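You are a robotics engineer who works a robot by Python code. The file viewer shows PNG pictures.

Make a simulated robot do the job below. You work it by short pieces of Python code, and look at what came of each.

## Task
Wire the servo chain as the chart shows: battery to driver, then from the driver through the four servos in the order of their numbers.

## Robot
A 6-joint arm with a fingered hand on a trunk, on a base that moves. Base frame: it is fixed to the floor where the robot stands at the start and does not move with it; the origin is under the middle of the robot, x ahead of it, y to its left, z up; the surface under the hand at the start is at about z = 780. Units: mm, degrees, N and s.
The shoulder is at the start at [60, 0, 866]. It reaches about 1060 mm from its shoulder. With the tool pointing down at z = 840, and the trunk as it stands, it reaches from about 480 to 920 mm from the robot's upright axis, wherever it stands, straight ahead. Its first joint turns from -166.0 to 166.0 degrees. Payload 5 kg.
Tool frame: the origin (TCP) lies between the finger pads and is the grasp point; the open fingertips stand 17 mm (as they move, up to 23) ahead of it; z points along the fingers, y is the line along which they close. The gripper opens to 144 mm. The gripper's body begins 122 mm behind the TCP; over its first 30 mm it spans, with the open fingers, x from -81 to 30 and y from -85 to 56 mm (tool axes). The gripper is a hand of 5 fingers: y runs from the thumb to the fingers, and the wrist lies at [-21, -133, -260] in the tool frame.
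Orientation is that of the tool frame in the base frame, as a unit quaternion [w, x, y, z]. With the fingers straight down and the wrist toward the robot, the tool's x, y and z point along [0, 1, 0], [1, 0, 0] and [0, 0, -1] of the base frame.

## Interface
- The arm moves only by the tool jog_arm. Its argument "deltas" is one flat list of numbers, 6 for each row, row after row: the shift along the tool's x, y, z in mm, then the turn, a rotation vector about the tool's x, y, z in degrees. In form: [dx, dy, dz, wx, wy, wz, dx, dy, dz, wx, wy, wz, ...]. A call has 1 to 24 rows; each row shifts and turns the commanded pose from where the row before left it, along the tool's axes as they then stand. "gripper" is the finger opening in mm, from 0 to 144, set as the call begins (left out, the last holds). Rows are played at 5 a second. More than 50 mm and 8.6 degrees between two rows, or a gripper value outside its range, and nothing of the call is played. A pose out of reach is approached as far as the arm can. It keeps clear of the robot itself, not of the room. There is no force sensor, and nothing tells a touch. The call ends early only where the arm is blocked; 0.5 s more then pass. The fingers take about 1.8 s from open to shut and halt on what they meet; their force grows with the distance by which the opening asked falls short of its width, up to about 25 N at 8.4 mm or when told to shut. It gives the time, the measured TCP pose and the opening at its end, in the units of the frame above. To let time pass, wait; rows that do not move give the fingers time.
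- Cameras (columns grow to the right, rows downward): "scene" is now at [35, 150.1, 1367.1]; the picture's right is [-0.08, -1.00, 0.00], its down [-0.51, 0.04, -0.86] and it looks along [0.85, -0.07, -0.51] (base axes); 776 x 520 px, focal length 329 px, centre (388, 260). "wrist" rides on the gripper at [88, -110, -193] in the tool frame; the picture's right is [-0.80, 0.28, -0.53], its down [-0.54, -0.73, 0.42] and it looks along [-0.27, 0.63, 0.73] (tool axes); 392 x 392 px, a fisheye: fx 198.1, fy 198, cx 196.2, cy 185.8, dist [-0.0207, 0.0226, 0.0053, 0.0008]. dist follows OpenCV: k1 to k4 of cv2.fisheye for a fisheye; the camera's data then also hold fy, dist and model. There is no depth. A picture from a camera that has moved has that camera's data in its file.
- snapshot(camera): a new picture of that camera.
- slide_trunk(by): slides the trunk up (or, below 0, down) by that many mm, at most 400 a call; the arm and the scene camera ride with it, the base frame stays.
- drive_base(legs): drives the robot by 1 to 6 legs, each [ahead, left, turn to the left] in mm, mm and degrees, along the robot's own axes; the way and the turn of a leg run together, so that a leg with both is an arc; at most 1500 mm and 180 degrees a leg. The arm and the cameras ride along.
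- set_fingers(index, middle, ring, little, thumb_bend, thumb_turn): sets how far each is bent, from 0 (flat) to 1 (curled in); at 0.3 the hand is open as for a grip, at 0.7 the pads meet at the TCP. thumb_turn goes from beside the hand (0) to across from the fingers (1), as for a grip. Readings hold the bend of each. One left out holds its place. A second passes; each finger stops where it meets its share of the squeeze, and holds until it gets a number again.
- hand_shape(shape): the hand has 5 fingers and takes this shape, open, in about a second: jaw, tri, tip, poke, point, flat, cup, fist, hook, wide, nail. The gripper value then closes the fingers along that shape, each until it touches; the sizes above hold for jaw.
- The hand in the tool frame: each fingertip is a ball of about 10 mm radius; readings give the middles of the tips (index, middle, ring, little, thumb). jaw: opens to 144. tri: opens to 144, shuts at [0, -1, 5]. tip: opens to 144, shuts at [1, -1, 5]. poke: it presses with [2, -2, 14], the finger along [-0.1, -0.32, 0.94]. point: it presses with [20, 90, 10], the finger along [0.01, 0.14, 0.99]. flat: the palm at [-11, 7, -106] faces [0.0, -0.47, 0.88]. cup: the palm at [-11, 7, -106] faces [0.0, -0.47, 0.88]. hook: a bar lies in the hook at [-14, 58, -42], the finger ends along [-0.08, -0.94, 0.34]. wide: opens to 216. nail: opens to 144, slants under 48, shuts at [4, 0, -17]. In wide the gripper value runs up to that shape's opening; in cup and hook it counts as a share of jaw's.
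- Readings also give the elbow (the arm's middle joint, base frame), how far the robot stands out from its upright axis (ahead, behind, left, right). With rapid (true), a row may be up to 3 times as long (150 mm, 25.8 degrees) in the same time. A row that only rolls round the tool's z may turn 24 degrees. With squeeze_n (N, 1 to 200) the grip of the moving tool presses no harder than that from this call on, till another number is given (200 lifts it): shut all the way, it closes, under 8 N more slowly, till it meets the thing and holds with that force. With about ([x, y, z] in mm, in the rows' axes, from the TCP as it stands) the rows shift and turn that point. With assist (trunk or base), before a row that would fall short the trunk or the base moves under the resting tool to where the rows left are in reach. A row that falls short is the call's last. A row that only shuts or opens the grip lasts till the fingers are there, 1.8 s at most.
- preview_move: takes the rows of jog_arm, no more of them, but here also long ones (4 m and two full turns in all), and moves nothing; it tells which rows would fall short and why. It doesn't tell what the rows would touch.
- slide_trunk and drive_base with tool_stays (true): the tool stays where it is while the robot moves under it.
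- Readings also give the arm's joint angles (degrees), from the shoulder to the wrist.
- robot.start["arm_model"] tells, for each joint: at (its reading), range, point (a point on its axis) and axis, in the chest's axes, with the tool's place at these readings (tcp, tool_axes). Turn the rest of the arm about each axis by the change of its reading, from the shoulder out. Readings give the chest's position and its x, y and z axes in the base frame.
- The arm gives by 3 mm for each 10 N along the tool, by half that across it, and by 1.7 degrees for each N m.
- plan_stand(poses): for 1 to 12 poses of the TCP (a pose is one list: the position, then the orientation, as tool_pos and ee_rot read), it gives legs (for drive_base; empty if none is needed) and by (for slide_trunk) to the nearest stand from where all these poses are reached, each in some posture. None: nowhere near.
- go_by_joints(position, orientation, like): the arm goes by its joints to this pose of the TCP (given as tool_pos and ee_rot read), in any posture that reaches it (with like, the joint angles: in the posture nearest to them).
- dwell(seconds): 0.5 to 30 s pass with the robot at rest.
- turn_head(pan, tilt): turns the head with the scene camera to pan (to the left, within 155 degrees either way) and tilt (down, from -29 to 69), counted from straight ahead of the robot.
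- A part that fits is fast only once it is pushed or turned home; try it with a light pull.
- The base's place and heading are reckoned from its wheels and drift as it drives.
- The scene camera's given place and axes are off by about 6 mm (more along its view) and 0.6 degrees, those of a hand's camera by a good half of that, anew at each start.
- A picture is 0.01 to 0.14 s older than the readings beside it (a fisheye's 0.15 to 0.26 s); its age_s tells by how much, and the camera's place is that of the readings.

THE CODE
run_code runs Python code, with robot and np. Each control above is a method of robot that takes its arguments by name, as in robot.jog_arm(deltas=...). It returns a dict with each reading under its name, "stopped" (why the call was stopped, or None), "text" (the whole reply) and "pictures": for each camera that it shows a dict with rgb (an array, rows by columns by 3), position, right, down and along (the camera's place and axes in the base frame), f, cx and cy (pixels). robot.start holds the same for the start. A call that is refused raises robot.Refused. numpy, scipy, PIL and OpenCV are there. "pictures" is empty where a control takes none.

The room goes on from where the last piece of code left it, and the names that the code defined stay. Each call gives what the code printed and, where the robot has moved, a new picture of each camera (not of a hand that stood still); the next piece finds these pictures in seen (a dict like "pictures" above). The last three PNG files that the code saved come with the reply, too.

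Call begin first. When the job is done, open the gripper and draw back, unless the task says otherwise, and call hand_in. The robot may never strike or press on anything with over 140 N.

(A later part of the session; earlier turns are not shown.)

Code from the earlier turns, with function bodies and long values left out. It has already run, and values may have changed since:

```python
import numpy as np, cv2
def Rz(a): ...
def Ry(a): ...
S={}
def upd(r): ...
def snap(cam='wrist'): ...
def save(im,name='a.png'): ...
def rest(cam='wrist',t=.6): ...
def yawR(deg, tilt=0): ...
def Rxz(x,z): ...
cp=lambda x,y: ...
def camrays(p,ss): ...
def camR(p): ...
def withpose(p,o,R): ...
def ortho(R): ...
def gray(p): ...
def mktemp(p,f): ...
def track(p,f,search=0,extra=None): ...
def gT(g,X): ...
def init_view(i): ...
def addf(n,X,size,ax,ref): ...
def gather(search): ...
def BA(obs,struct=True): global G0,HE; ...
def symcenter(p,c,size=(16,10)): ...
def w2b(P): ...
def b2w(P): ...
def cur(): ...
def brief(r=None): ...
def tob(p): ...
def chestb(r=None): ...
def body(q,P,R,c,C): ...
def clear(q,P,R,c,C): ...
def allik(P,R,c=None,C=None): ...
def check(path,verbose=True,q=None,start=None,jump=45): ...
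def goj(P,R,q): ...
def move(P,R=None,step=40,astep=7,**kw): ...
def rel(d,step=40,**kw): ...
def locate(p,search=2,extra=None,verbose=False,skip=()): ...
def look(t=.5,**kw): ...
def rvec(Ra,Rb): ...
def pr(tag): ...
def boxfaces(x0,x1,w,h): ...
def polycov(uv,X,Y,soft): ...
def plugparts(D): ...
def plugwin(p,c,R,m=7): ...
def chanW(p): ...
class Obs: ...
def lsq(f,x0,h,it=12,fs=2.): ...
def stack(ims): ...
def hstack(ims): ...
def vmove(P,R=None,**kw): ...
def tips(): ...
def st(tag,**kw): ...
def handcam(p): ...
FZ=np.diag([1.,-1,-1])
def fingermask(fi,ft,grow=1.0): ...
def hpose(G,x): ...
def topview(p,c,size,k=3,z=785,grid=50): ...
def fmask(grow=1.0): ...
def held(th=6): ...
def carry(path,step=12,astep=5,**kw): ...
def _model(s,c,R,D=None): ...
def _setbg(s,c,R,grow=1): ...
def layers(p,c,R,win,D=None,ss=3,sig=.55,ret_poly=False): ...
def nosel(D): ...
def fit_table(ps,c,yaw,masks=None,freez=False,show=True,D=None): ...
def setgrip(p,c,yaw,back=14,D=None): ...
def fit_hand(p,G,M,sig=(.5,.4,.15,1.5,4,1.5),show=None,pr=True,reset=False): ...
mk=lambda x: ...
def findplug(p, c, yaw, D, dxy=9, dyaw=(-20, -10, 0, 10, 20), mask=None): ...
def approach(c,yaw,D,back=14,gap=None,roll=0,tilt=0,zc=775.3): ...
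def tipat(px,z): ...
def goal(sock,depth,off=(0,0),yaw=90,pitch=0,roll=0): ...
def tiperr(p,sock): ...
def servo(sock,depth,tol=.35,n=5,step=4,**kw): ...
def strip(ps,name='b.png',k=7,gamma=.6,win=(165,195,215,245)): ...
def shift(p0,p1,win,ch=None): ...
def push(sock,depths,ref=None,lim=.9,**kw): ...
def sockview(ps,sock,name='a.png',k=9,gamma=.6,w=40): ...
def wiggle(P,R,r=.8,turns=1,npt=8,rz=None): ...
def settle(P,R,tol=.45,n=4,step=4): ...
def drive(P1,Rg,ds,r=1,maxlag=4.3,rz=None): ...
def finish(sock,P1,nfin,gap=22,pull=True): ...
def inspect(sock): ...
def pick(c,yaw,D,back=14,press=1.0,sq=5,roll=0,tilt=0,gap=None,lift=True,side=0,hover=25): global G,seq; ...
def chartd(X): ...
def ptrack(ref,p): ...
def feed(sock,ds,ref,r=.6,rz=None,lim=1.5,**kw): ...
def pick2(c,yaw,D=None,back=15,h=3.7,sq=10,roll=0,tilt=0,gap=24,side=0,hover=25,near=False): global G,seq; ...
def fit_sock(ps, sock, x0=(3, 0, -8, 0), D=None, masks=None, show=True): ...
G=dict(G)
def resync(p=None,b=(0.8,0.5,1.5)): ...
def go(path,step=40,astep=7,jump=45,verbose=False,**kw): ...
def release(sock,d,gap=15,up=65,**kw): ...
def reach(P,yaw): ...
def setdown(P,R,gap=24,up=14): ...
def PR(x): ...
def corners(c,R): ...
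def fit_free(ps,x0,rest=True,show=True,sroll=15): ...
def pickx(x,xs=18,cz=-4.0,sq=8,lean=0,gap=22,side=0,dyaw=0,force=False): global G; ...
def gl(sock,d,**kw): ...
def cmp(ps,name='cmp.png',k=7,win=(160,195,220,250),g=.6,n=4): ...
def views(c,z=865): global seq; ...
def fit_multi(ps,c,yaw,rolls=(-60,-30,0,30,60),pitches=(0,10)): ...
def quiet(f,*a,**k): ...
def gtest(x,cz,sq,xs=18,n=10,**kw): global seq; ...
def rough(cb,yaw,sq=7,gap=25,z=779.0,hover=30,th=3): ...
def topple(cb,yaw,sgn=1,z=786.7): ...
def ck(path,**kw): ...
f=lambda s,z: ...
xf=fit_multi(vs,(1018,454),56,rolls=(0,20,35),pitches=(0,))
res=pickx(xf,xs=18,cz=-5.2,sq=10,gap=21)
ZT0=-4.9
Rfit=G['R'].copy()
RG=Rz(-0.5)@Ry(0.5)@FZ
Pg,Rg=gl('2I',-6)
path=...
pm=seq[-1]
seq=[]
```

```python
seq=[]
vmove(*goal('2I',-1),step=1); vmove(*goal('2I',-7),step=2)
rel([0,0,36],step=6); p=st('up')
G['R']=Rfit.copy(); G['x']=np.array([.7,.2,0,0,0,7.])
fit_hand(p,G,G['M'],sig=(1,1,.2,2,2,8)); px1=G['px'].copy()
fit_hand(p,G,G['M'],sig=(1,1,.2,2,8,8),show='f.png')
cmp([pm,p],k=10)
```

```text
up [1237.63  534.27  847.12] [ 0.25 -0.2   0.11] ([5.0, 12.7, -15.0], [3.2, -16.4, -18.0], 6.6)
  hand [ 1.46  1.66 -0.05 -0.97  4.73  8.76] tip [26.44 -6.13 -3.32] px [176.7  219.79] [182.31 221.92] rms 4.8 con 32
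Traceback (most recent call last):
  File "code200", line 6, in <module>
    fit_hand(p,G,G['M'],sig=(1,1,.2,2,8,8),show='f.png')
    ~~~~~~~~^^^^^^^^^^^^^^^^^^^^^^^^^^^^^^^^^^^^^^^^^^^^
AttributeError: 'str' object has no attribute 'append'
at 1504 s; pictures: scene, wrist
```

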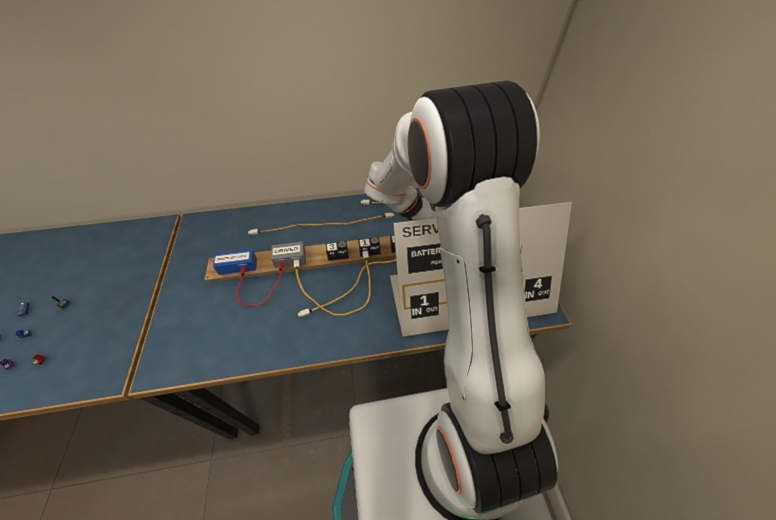

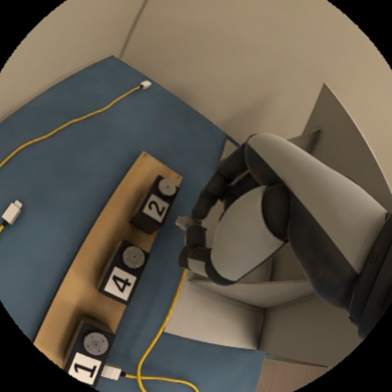

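```python
def avg(p,n=4):
    ims=[p['rgb'].astype(float)]+[snap('wrist')['rgb'].astype(float) for i in range(n-1)]
    q=dict(p); q['rgb']=np.mean(ims,0).round().astype(np.uint8); return q
pa_=avg(p,5)
SHW=[]
for s in [(1,1,.2,2,1,8),(1,1,.2,2,10,10),(1,1,1.5,6,10,10)]:
    fit_hand(pa_,G,G['M'],sig=s,show=SHW)
Gm=dict(G); Gm['x']=np.array([.7,.2,0,0,0,3.])
for s in [(1,1,.2,2,1,8),(1,1,.2,2,10,10)]:
    fit_hand(pm,Gm,G['M'],sig=s,show=SHW)
save(stack([SHW[0],SHW[1],SHW[4]]),'f.png')
cmp([pm,pa_],k=12)
```

```text
hand [ 1.54  1.66 -0.06 -1.53  3.42  9.34] tip [26.52 -6.34 -3.78] px [176.77 219.79] [182.34 221.92] rms 4.7 con 32
  hand [ 1.4   1.66 -0.01 -0.52  5.74  8.32] tip [26.38 -5.97 -3.01] px [176.68 219.79] [182.3  221.93] rms 4.7 con 32
  hand [ 1.4   1.66 -0.01 -0.59  5.75  8.32] tip [26.37 -5.97 -3.01] px [176.68 219.79] [182.3  221.93] rms 4.7 con 32
  hand [0.79 0.26 0.05 2.61 0.22 4.06] tip [26.03 -3.03 -5.12] px [178.68 217.26] [183.92 220.01] rms 3.7 con 24
  hand [0.79 0.26 0.05 2.61 0.22 4.06] tip [26.03 -3.03 -5.12] px [178.68 217.26] [183.92 220.01] rms 3.7 con 24
at 1504 s; pictures: f.png, cmp.png
```

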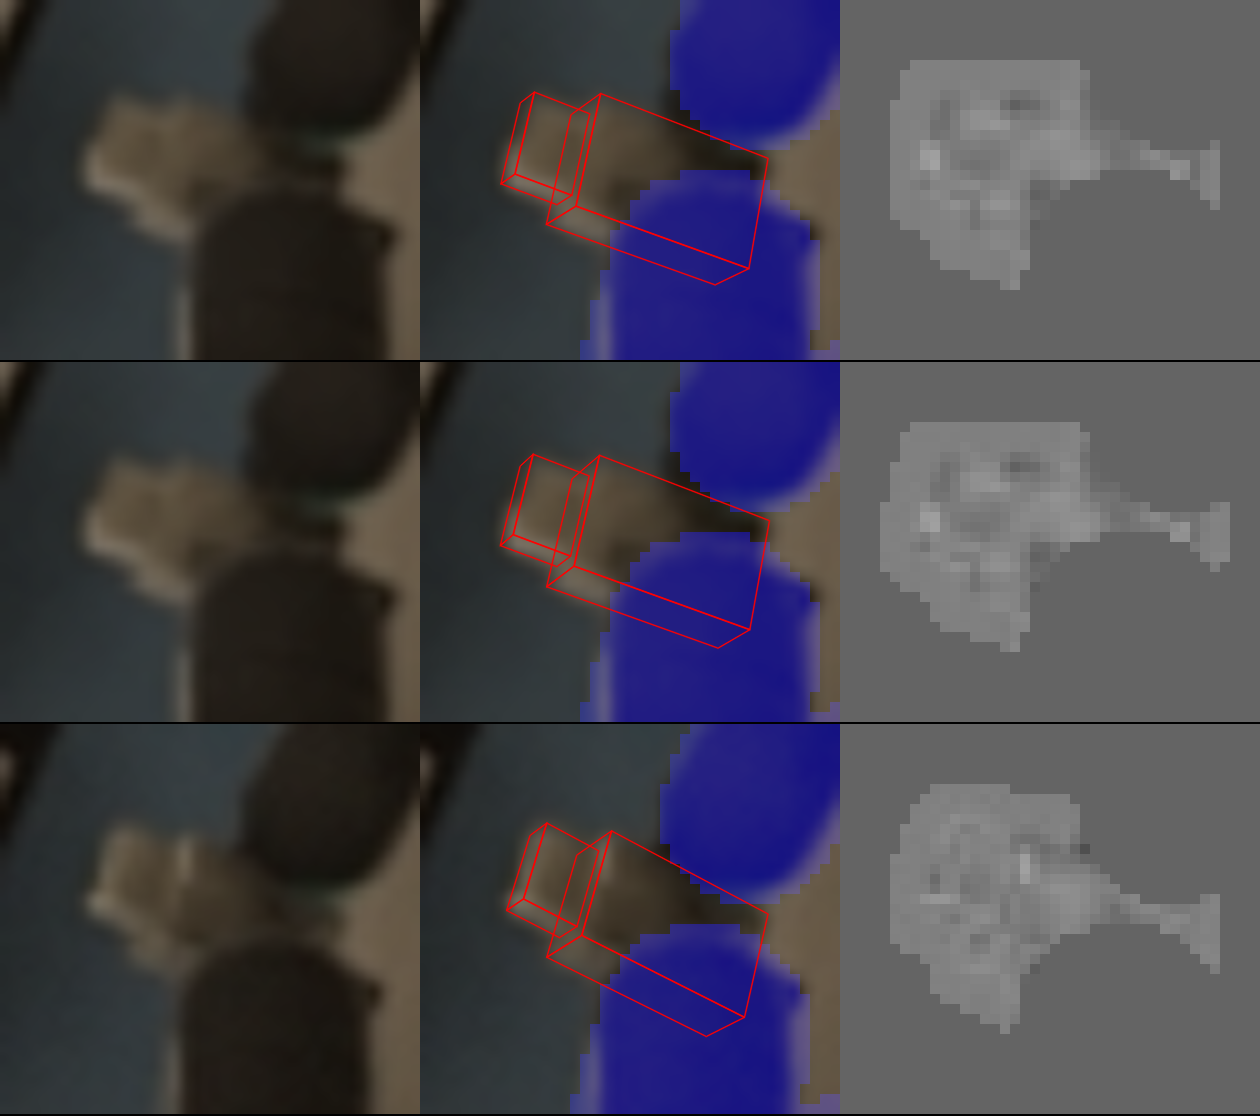

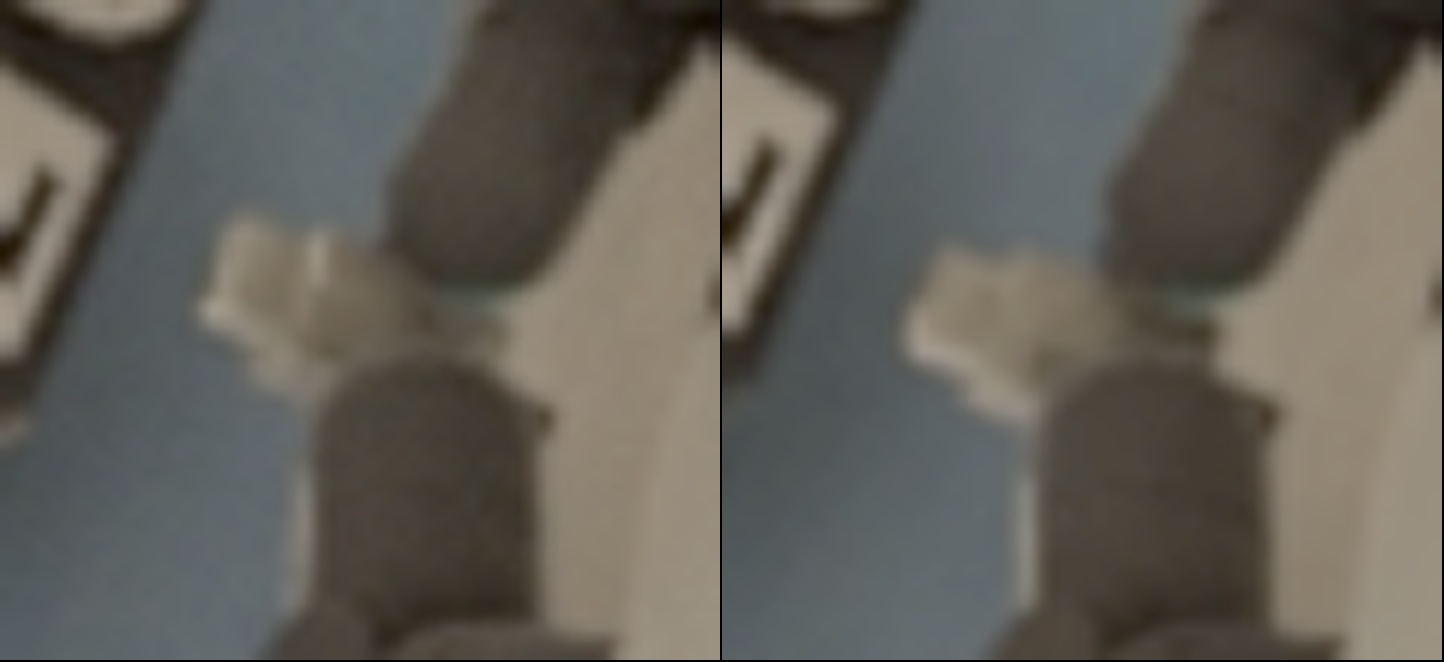

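```python
P0,R0=S['cmd']; P0=P0+[0,0,6]
move(P0,R0,step=3)
res_=[]
for rep in range(3):
    move(P0+[0,-3,0],R0,step=2)
    out=[]
    for d in [3,5,7,9]:
        move(P0+[0,d,0],R0,step=0.5)
        p=look(); out.append(p['Pv']-S['cmd'][0])
    print(rep,np.round(out,2).tolist(),S['r']['chest position'])
fit_hand(p,G,G['M'],sig=(1,1,.2,2,10,10)); print(tips())
```

```text
0 [[-0.48, 0.21, -0.02], [-0.5, 1.05, -0.22], [-0.4, 0.22, -0.9], [-1.05, 0.91, -0.22]] [999.4, -563.8, 1104.6]
1 [[-0.14, 0.99, -0.83], [-0.37, 0.93, -0.59], [-0.4, 0.94, -0.66], [-0.15, 0.65, -0.48]] [999.4, -563.8, 1104.6]
2 [[-0.39, 0.48, -0.71], [-0.19, 0.31, -0.45], [-0.24, 1.44, -0.06], [-0.87, 0.27, -0.7]] [999.4, -563.8, 1104.6]
  hand [ 0.15  1.49  0.46 -2.61 12.2   8.42] tip [24.75 -5.74 -1.09] px [177.17 220.81] [182.98 222.7 ] rms 5.5 con 37
([5.4, 12.8, -14.8], [1.8, -16.0, -17.7], 5.2)
at 1532 s; pictures: scene, wrist
```

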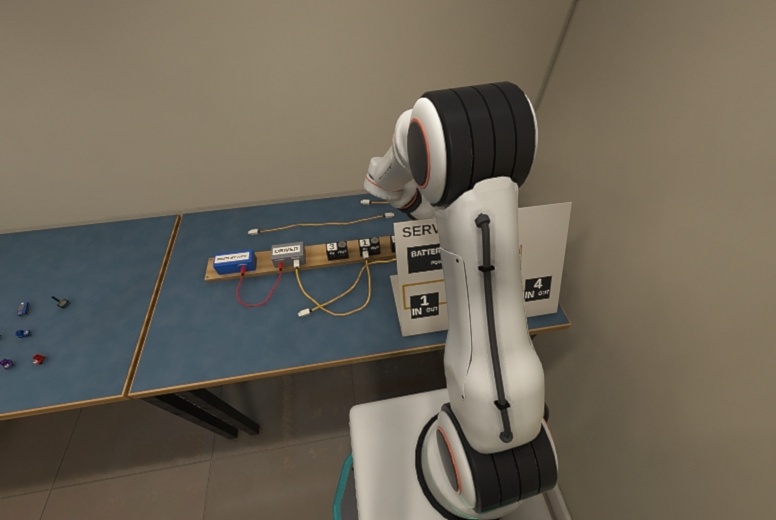

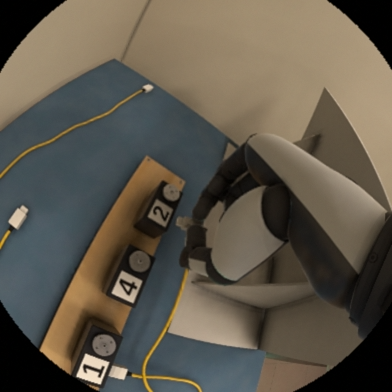

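```python
seq=[]
S['bias']=np.array(p['Pv']-S['cmd'][0])*0+np.array([-0.45,0.7,-0.5])
Rg=yawR(90)
def relevel(u,zt=-5.2,tx=25.8,ty=-3.0):
    Pn=np.array([u-ty,572.3-tx,846.]); vmove(Pn,Rg,step=4)
    p=st('over'); S['bias']=p['Pv']-S['cmd'][0]
    Pn[2]=840+zt; vmove(Pn,Rg,step=3)
    p=st('touch'); zt=p['Pv'][2]-840
    vmove(Pn+[0,0,4],Rg,step=4); vmove(Pn+[0,-10.5,10],Rg,step=6)
    p=st('clear'); S['bias']=p['Pv']-S['cmd'][0]
    return p,zt
p,zt=relevel(1237.5)
G['x']=np.array([.7,.2,0,0,0,4.])
fit_hand(p,G,G['M'],sig=(1,1,.5,2,6,6)); print(zt,tipat(G['px'],zt))
cmp(seq)
```

```text
over [1241.25  546.49  846.6 ] [ 0.15  0.06 -0.01] ([5.4, 12.8, -14.8], [1.8, -16.0, -17.7], 5.2)
touch [1240.25  546.31  834.7 ] [0.36 0.08 0.01] ([5.4, 12.8, -14.8], [1.8, -16.0, -17.7], 5.9)
clear [1240.05  536.14  843.92] [ 0.15  0.04 -0.01] ([4.5, 12.3, -15.3], [1.9, -14.7, -18.3], 4.4)
  hand [ 1.15  1.48  1.59 -0.14 12.43  1.22] tip [25.95 -3.21 -2.18] px [177.49 218.19] [183.11 220.72] rms 4.7 con 26
-5.304602917511147 [26.95274585 -4.95061522 -5.30460292]
at 1538 s; pictures: scene, wrist, cmp.png
```

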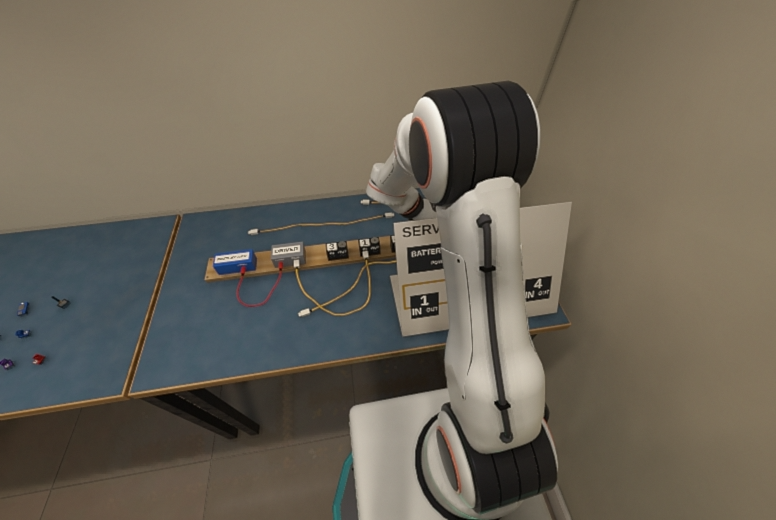

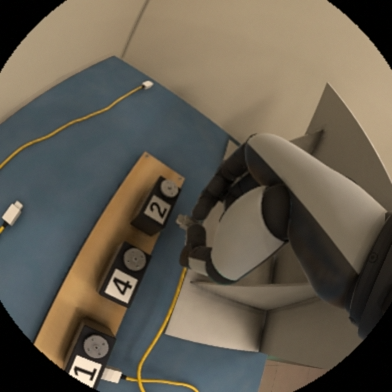

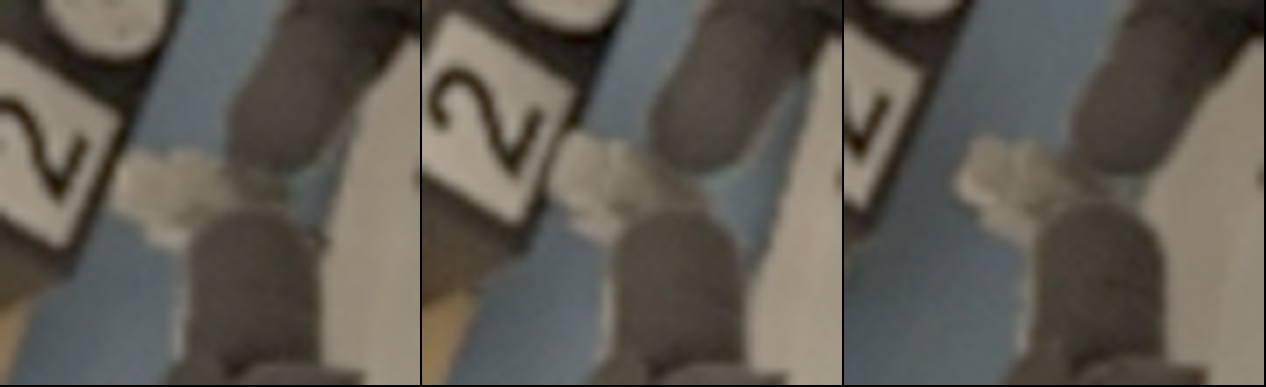

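```python
import inspect
p=st('now')
s=snap('scene')
save(cv2.resize(p['rgb'],None,fx=2.5,fy=2.5,interpolation=cv2.INTER_CUBIC),'a.png')
save(cv2.resize(s['rgb'],None,fx=2,fy=2,interpolation=cv2.INTER_CUBIC),'b.png')
cmp([p],'c.png',k=9)
print(p.keys()); print(S['cmd'],S['bias'],S['th'])
import dis
```

```text
now [1240.06  536.16  843.86] [ 0.15  0.05 -0.02] ([4.5, 12.3, -15.3], [1.9, -14.7, -18.3], 4.4)
dict_keys(['position', 'right', 'down', 'along', 'f', 'cx', 'cy', 'fy', 'dist', 'model', 'age_s', 'rgb', 'P', 'R', 'Rv', 'Pv', 'nf'])
(array([1240.20395361,  535.31269475,  844.69861645]), array([[ 2.22044605e-16,  1.00000000e+00,  0.00000000e+00],
       [ 1.00000000e+00, -2.22044605e-16,  0.00000000e+00],
       [ 0.00000000e+00,  0.00000000e+00, -1.00000000e+00]])) [-0.15763295  0.82983518 -0.78128613] 3
at 1538 s; pictures: scene, wrist, a.png, b.png, c.png
```

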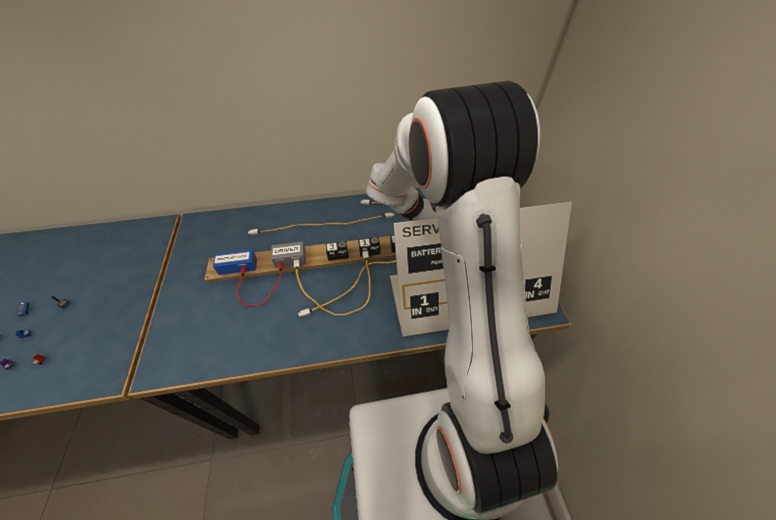

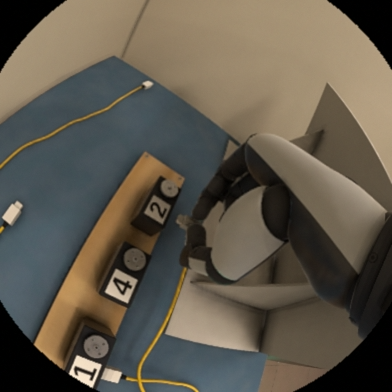

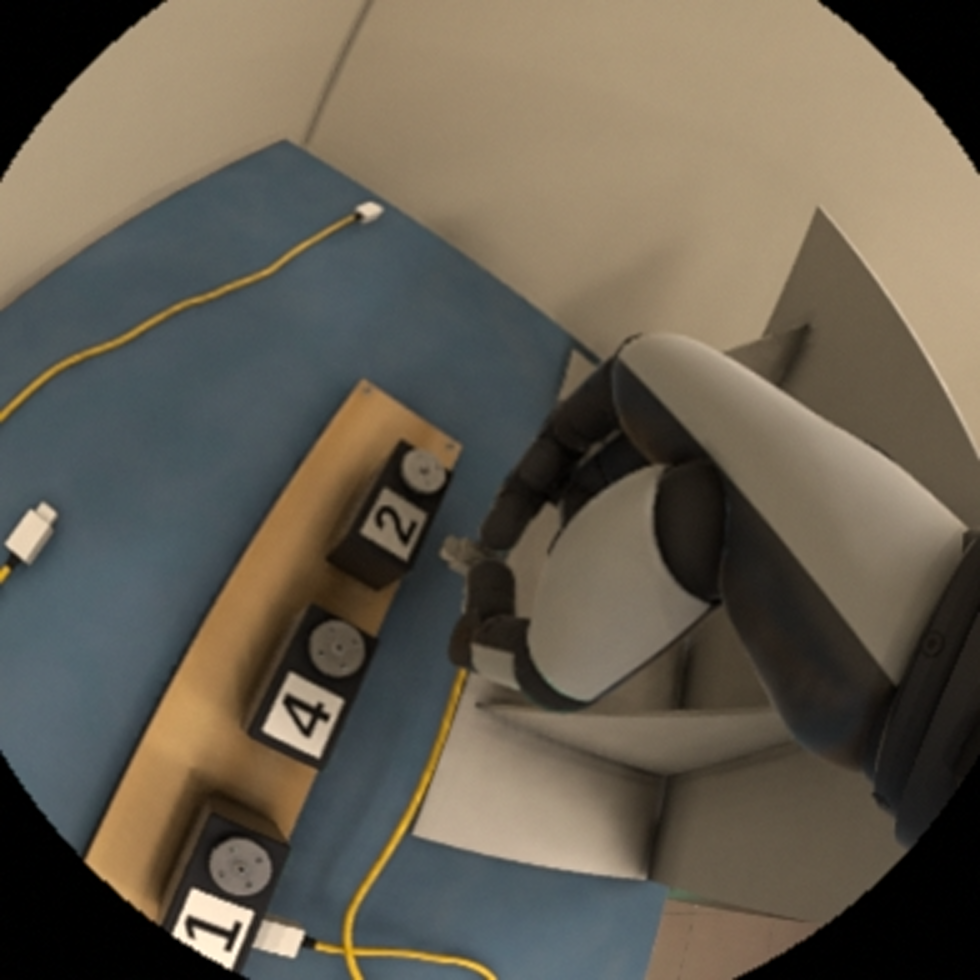

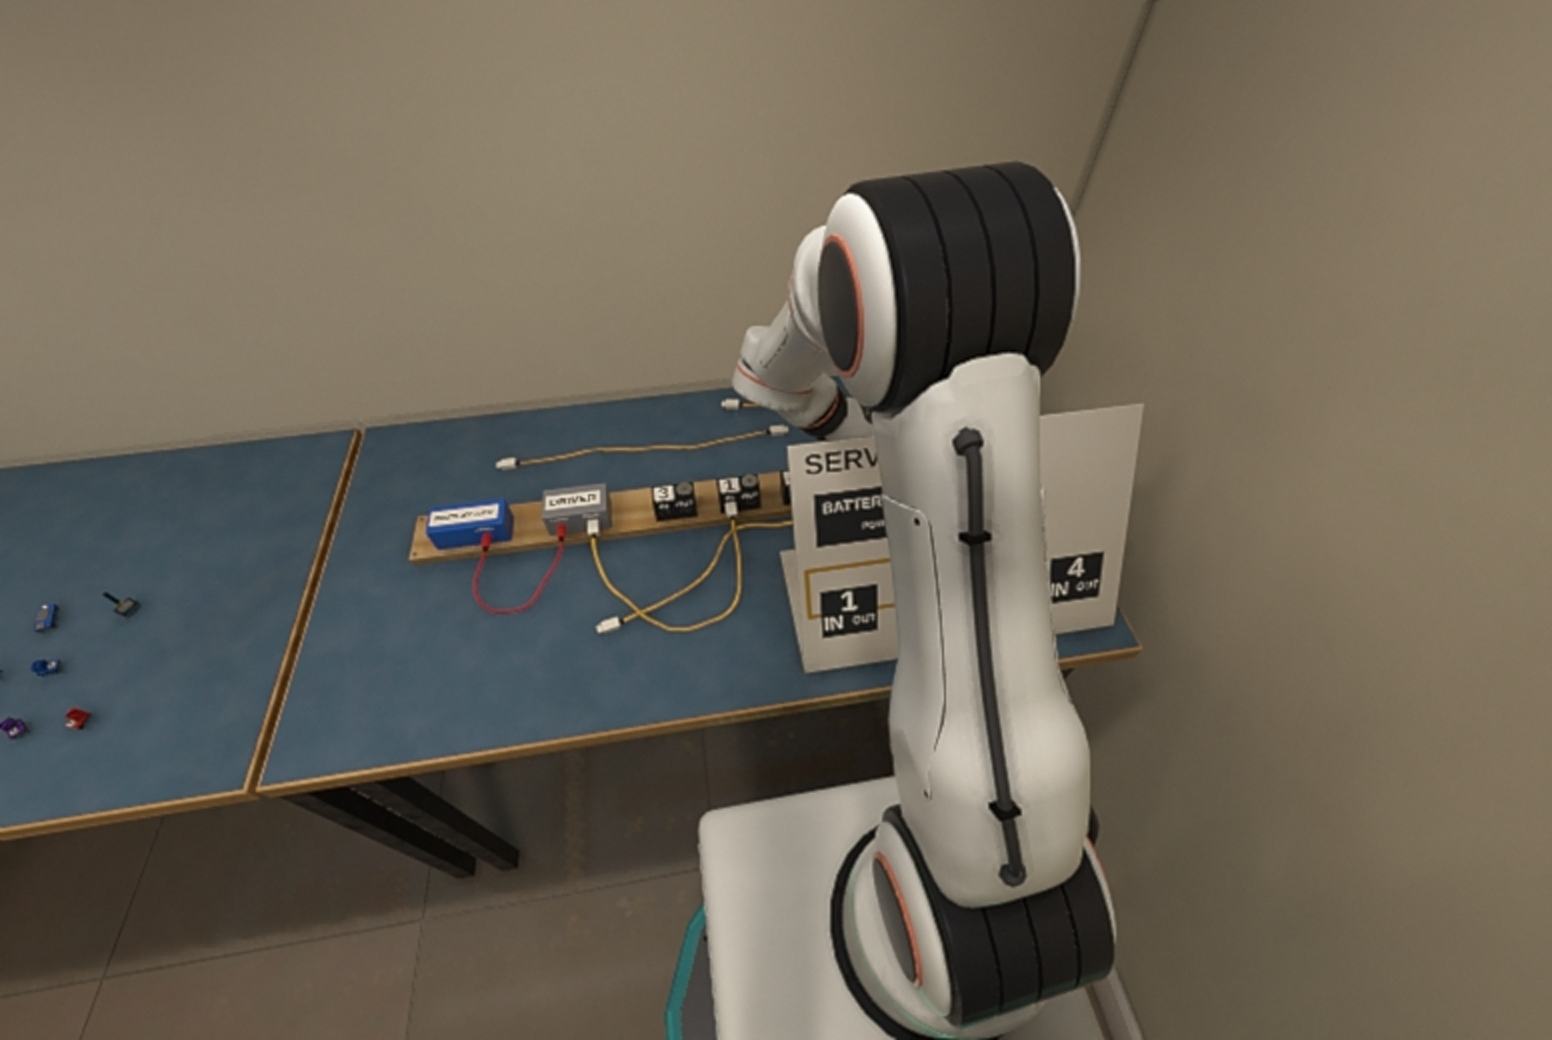

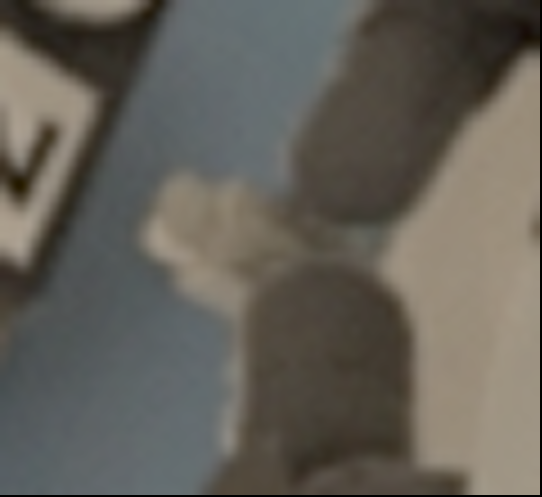

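```python
for u in (1240,1270,1300,1340,1380):
    for n in (524,536):
        for yaw in (60,90):
            print(u,n,yaw,ck([((u,n,846),yawR(yaw)),((u,n,779),yawR(yaw))]))
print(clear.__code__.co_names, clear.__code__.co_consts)
save(topview(p,(1300,560),(500,400),k=2,z=780),'a.png')
```

```text
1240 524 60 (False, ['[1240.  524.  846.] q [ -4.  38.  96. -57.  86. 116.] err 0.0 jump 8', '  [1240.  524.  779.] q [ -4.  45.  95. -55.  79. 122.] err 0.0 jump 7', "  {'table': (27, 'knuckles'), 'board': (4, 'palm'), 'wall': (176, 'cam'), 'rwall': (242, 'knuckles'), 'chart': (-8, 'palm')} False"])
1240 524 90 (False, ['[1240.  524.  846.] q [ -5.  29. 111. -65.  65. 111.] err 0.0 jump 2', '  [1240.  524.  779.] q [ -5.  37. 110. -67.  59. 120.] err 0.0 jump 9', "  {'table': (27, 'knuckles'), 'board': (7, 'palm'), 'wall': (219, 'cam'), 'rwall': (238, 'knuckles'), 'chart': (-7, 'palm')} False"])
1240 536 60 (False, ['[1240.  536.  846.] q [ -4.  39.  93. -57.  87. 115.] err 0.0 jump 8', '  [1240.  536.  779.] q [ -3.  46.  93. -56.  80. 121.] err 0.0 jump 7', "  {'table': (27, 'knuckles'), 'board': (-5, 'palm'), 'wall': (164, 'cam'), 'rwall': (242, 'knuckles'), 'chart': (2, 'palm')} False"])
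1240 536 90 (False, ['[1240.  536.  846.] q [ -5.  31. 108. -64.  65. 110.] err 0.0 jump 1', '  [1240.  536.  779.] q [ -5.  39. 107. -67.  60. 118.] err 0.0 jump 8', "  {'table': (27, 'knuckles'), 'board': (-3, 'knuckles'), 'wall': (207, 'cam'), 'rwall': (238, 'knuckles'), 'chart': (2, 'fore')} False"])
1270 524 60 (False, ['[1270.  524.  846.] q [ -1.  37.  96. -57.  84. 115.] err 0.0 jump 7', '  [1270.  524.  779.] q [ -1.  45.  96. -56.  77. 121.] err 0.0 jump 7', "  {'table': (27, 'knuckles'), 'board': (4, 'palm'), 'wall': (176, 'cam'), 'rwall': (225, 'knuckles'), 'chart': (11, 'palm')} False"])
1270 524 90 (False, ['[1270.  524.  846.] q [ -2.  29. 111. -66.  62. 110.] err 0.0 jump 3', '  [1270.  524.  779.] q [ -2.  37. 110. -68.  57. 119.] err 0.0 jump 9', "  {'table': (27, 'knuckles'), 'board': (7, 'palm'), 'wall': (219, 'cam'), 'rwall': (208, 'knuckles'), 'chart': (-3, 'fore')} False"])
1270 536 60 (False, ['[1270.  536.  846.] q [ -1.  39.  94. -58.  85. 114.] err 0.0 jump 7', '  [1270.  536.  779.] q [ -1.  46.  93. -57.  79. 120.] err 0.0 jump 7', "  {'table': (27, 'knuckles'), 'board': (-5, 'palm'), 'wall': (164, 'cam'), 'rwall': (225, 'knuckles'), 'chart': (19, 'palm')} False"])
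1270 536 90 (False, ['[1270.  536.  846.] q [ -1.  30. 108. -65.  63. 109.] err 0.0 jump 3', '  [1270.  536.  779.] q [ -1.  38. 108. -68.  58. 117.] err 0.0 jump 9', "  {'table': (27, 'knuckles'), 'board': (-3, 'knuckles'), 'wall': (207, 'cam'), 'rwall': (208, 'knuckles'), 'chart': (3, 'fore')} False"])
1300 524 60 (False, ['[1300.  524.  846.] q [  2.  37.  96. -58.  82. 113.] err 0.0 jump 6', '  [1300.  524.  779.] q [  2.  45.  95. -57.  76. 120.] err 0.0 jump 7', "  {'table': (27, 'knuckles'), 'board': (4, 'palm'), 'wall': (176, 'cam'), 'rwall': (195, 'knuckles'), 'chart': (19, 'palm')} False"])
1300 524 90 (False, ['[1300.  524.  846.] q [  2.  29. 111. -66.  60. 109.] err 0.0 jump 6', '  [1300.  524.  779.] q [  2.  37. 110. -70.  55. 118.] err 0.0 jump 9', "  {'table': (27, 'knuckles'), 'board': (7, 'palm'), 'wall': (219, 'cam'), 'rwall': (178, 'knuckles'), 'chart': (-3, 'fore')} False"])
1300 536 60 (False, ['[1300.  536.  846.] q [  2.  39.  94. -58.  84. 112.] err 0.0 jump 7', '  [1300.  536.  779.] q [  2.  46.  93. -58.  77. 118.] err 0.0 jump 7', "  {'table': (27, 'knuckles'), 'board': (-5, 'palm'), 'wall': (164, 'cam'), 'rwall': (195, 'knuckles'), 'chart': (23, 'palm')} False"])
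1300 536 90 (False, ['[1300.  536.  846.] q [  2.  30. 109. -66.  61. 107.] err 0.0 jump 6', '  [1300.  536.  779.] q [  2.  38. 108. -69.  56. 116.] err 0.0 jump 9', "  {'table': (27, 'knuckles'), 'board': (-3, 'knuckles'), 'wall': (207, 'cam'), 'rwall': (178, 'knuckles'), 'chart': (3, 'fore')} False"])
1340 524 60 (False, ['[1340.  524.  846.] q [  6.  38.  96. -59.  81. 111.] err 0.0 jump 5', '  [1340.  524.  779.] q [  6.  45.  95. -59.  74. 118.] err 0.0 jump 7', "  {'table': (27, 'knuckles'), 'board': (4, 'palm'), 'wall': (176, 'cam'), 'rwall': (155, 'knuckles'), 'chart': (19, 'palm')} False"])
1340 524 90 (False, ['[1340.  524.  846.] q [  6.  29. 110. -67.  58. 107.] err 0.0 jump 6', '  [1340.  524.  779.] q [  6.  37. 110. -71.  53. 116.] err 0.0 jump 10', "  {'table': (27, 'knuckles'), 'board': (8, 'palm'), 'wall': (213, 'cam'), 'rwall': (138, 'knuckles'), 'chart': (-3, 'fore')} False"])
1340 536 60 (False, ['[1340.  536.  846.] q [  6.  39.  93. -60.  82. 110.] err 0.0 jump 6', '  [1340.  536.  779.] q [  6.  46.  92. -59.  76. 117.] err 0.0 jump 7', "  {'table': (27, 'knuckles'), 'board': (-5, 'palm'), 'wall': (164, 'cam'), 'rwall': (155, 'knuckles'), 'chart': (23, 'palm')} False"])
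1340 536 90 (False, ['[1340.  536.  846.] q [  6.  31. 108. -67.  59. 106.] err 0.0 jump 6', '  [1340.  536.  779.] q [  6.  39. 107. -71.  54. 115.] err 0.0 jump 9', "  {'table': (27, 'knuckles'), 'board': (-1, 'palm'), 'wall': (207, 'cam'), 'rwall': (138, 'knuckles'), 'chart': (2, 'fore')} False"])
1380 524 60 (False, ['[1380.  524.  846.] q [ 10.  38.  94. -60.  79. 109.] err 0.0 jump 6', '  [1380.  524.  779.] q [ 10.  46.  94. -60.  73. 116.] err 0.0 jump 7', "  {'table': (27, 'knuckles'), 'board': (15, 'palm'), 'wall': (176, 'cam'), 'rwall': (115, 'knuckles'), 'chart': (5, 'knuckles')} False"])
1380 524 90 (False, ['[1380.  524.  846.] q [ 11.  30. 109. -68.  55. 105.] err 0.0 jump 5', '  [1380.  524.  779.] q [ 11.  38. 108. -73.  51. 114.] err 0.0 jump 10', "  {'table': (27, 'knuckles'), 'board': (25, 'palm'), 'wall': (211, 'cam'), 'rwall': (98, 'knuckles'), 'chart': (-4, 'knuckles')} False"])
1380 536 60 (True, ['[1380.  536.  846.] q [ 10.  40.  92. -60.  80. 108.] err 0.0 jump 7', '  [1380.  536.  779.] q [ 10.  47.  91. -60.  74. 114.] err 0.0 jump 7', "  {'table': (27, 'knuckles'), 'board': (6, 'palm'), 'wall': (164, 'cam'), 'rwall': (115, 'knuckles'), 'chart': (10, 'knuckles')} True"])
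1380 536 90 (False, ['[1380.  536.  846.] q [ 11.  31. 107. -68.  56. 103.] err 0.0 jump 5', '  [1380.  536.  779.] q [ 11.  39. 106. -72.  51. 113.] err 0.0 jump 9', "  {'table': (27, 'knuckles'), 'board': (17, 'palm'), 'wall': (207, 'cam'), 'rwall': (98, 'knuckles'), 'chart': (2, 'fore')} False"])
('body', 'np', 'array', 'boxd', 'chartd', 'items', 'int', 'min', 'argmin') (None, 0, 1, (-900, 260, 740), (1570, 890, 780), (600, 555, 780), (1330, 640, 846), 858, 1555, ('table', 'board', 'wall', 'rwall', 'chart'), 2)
at 1538 s; pictures: a.png
```

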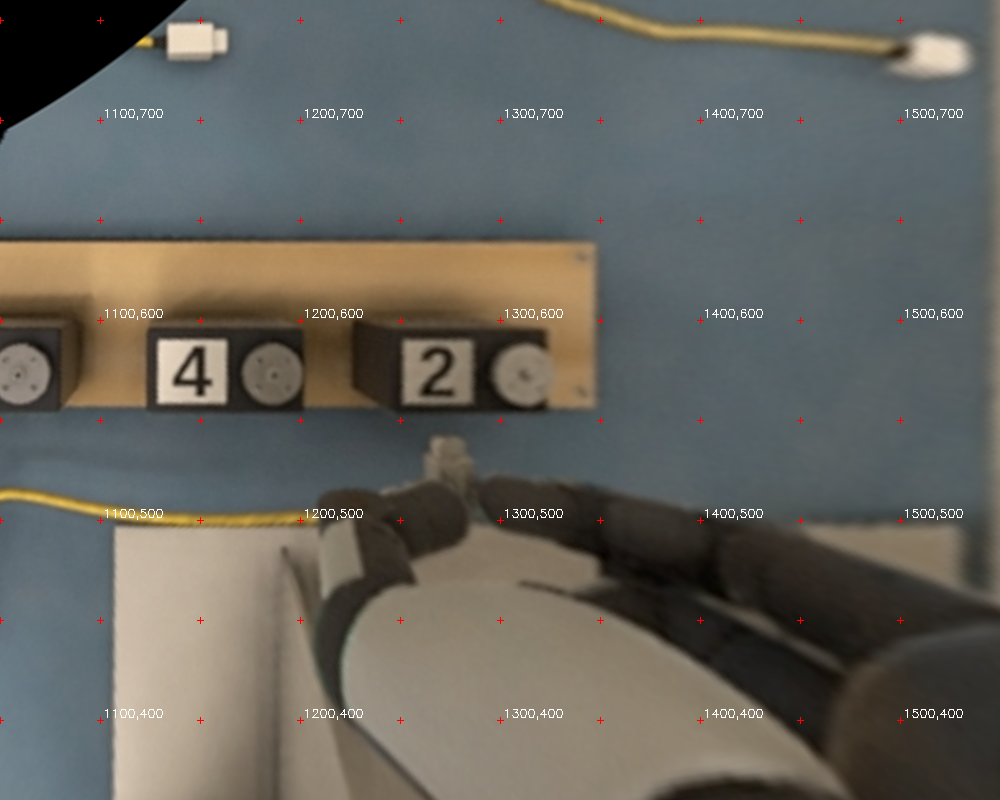

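```python
import sys,dis
print(sys.version)
def decomp(f):
    co=f.__code__ if hasattr(f,'__code__') else f
    out=[];stk=[];kw=None
    def pop(): return stk.pop() if stk else '?'
    for I in dis.get_instructions(co):
        o,a,r=I.opname,I.argval,I.argrepr
        if I.is_jump_target: out.append(f'L{I.offset}:')
        if o in('RESUME','PUSH_NULL','PRECALL','NOP','CACHE','COPY_FREE_VARS','MAKE_CELL','EXTENDED_ARG','GET_ITER'): continue
        if o=='LOAD_CONST': stk.append(repr(a) if not hasattr(a,'co_code') else '<'+'; '.join(decomp(a))+'>')
        elif o in('LOAD_FAST','LOAD_GLOBAL','LOAD_DEREF','LOAD_NAME','LOAD_CLOSURE','LOAD_FAST_CHECK','LOAD_FAST_AND_CLEAR'): stk.append(str(a))
        elif o in('LOAD_ATTR','LOAD_METHOD'): stk.append(pop()+'.'+str(a))
        elif o in('STORE_FAST','STORE_DEREF','STORE_GLOBAL'): out.append(f'{a}={pop()}')
        elif o=='BINARY_OP': y=pop();x=pop();stk.append(f'({x}{r}{y})')
        elif o=='COMPARE_OP': y=pop();x=pop();stk.append(f'({x}{r}{y})')
        elif o in('IS_OP','CONTAINS_OP'): y=pop();x=pop();stk.append(f'({x} {"not " if a else ""}{"is" if o=="IS_OP" else "in"} {y})')
        elif o=='BINARY_SUBSCR': y=pop();x=pop();stk.append(f'{x}[{y}]')
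        elif o=='BINARY_SLICE': z=pop();y=pop();x=pop();stk.append(f'{x}[{y}:{z}]')
        elif o=='STORE_SUBSCR': y=pop();x=pop();out.append(f'{x}[{y}]={pop()}')
        elif o=='UNARY_NEGATIVE': stk.append('-'+pop())
        elif o=='UNARY_NOT': stk.append('not '+pop())
        elif o in('BUILD_LIST','BUILD_TUPLE','BUILD_SLICE','BUILD_STRING'):
            l=[pop() for _ in range(a)][::-1]; stk.append({'BUILD_LIST':'[%s]','BUILD_TUPLE':'(%s)','BUILD_SLICE':'%s','BUILD_STRING':'f%s'}[o]%((':' if o=='BUILD_SLICE' else ',').join(l)))
        elif o=='BUILD_MAP': l=[pop() for _ in range(2*a)][::-1]; stk.append('{'+','.join(l)+'}')
        elif o=='BUILD_CONST_KEY_MAP': k=pop(); l=[pop() for _ in range(a)][::-1]; stk.append('{'+k+':'+','.join(l)+'}')
        elif o in('LIST_EXTEND','DICT_MERGE','LIST_APPEND'): y=pop();x=pop();stk.append(f'{x}+*{y}')
        elif o=='KW_NAMES': kw=co.co_consts[I.arg]
        elif o in('CALL','CALL_FUNCTION','CALL_METHOD','CALL_FUNCTION_KW'):
            if o=='CALL_FUNCTION_KW': kw=eval(pop())
            l=[pop() for _ in range(a)][::-1]
            if kw:
                for i,k in enumerate(kw): l[len(l)-len(kw)+i]=k+'='+l[len(l)-len(kw)+i]
            kw=None; stk.append(f'{pop()}({",".join(l)})')
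        elif o=='CALL_FUNCTION_EX':
            k=pop() if a&1 else ''; l=pop(); stk.append(f'{pop()}(*{l},**{k})')
        elif o=='POP_TOP': out.append(pop())
        elif o=='RETURN_VALUE': out.append('return '+pop())
        elif o=='RETURN_CONST': out.append('return '+repr(a))
        elif o=='UNPACK_SEQUENCE': x=pop(); stk+= [f'{x}#{i}' for i in range(a)][::-1]
        elif o.startswith('POP_JUMP'): out.append(f'{o[9:].replace("FORWARD_","").lower()} {pop()} ->L{a}')
        elif o=='FOR_ITER': x=pop(); stk.append(f'next({x}) else L{a}')
        elif o.startswith('JUMP'): out.append(f'{o.lower()} L{a}')
        elif o=='COPY': stk.append(stk[-a] if len(stk)>=a else '?')
        elif o=='SWAP' and len(stk)>=a: stk[-1],stk[-a]=stk[-a],stk[-1]
        else: out.append(o)
    return out
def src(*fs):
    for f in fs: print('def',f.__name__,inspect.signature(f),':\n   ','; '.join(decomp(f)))
src(pick,setgrip,pickx,goal,gl,tiperr,servo,settle,feed,wiggle,release,carry,setdown,rough,st,look,held,tips,fit_hand,tipat)
```

```text
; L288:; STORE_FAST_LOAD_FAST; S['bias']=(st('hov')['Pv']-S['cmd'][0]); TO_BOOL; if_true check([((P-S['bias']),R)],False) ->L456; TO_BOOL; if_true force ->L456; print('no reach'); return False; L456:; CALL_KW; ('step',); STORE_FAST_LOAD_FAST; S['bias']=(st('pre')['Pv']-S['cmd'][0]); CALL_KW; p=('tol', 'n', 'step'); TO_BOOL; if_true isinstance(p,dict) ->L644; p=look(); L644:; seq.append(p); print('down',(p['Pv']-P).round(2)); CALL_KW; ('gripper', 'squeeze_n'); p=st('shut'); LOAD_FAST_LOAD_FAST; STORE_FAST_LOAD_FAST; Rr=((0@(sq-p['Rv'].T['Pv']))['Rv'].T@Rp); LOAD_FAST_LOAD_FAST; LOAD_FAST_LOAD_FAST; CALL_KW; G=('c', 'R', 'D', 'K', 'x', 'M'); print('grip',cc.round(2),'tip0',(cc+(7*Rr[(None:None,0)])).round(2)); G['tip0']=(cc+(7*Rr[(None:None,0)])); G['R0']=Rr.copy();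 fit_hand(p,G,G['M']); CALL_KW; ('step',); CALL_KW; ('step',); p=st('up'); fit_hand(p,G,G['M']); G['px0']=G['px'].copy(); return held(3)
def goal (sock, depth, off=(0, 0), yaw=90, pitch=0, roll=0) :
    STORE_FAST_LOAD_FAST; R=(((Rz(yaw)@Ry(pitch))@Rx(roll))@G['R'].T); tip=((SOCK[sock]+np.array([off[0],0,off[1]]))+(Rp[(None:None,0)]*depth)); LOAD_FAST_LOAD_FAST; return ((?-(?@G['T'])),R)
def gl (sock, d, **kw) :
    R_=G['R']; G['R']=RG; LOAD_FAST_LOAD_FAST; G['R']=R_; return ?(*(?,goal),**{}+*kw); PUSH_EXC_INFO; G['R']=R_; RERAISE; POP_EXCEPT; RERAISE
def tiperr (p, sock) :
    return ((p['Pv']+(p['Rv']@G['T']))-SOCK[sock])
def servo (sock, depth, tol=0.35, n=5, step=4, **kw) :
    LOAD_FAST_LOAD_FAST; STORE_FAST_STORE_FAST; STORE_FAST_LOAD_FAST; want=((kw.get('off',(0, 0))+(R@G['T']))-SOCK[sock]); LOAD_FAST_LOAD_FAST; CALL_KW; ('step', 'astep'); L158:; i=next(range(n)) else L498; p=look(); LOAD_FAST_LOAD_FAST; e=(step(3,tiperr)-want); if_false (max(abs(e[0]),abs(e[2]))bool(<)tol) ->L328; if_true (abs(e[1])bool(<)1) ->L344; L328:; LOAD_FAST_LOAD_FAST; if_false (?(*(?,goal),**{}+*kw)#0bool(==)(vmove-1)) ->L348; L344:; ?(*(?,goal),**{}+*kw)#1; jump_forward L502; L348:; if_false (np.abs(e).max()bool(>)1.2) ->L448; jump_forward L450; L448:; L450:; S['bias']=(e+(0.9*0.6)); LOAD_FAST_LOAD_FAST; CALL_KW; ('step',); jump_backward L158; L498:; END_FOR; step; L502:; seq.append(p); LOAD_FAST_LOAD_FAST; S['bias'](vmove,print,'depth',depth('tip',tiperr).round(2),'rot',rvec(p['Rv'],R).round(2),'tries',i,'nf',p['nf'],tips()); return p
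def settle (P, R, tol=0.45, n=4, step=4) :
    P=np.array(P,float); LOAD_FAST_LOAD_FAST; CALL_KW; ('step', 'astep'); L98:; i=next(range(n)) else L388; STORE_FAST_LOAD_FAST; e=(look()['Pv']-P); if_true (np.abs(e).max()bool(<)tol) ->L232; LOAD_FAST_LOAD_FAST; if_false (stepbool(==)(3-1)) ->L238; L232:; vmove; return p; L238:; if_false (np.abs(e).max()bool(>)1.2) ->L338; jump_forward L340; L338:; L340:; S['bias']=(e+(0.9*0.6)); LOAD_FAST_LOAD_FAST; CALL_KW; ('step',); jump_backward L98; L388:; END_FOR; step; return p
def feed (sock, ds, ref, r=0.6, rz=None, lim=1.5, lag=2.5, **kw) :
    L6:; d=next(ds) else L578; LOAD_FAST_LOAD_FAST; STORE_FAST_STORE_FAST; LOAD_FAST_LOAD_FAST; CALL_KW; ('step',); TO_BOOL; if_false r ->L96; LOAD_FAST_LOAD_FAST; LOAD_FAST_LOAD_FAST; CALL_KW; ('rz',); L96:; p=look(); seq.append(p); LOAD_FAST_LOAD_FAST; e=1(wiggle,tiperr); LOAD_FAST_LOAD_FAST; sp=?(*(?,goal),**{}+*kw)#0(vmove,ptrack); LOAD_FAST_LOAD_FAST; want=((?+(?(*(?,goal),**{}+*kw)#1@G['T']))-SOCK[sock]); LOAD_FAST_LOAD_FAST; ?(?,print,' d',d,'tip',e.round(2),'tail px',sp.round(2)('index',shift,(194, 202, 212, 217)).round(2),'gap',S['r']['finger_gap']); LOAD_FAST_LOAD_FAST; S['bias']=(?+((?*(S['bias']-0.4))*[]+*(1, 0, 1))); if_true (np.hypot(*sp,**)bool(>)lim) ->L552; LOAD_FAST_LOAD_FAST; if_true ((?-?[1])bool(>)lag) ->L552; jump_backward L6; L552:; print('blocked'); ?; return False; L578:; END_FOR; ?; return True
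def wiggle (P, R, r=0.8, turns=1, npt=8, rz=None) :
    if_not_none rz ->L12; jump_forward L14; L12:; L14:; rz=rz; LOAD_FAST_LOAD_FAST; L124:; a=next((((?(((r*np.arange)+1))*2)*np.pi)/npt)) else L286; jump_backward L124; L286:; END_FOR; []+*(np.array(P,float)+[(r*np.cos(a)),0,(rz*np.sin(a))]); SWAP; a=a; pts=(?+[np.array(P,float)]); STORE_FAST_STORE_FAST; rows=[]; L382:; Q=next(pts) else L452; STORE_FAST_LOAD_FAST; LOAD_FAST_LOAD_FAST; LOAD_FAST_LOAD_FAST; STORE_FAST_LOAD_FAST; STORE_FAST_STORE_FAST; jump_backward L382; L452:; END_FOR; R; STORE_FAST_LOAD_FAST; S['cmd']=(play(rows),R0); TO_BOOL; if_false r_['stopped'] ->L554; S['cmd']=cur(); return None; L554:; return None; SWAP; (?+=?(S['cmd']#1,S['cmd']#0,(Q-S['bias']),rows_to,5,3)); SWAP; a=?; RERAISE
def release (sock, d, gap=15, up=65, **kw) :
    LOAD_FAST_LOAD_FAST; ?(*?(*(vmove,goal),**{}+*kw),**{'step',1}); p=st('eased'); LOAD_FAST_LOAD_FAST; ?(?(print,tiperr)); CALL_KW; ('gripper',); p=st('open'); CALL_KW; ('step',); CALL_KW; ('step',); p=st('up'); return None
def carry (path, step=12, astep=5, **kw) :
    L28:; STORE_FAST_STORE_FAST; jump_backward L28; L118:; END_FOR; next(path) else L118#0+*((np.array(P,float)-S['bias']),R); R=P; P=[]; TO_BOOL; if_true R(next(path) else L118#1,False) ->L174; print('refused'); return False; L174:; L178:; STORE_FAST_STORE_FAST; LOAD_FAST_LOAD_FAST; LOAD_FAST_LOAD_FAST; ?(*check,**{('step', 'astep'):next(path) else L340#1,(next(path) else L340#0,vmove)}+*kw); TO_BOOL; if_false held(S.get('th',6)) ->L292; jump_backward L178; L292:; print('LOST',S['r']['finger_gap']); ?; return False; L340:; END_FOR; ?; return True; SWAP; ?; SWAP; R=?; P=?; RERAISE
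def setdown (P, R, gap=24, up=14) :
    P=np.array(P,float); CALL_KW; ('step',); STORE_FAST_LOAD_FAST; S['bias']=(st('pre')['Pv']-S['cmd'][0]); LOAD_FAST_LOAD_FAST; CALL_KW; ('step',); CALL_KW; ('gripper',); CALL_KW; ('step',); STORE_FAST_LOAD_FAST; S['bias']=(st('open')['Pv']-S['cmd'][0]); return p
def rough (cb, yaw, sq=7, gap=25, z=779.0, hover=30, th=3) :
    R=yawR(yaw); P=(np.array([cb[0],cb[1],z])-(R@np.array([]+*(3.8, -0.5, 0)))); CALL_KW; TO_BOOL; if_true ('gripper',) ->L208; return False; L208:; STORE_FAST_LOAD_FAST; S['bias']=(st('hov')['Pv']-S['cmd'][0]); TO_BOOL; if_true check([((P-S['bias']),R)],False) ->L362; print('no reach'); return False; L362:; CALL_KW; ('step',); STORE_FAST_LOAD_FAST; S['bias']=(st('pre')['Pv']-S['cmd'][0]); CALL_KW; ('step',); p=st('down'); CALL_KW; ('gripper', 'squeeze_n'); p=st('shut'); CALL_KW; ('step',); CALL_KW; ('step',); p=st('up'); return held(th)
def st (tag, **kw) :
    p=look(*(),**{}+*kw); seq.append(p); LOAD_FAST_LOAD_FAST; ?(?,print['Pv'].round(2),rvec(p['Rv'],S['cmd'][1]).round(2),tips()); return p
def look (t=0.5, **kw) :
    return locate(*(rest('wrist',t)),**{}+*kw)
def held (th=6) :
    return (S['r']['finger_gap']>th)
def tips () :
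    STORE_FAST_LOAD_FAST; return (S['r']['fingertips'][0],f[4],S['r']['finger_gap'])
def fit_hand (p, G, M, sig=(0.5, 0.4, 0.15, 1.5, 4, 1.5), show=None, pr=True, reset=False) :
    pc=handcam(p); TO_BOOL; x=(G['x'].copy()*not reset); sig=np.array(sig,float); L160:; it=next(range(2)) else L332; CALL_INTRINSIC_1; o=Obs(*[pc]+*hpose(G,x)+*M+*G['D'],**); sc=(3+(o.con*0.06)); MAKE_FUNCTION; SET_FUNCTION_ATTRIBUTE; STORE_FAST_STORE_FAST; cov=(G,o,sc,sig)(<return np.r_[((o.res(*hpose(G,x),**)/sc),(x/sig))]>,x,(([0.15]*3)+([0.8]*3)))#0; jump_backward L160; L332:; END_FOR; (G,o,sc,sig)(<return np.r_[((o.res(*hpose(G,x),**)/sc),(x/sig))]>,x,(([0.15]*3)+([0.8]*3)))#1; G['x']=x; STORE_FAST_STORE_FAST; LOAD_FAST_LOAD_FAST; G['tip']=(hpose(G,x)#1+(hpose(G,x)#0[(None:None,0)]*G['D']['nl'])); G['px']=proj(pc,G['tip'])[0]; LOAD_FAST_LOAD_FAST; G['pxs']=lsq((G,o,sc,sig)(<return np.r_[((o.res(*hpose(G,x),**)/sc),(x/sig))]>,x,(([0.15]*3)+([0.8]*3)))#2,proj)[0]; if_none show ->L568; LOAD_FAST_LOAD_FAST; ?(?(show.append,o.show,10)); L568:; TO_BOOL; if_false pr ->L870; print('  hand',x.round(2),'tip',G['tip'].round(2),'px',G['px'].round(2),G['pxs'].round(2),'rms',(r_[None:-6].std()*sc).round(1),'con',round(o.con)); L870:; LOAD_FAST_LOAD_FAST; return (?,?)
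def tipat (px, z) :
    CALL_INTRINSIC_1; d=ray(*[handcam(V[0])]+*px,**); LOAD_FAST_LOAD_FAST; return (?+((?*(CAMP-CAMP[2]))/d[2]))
at 1538 s; pictures: none, as the robot has not moved
```

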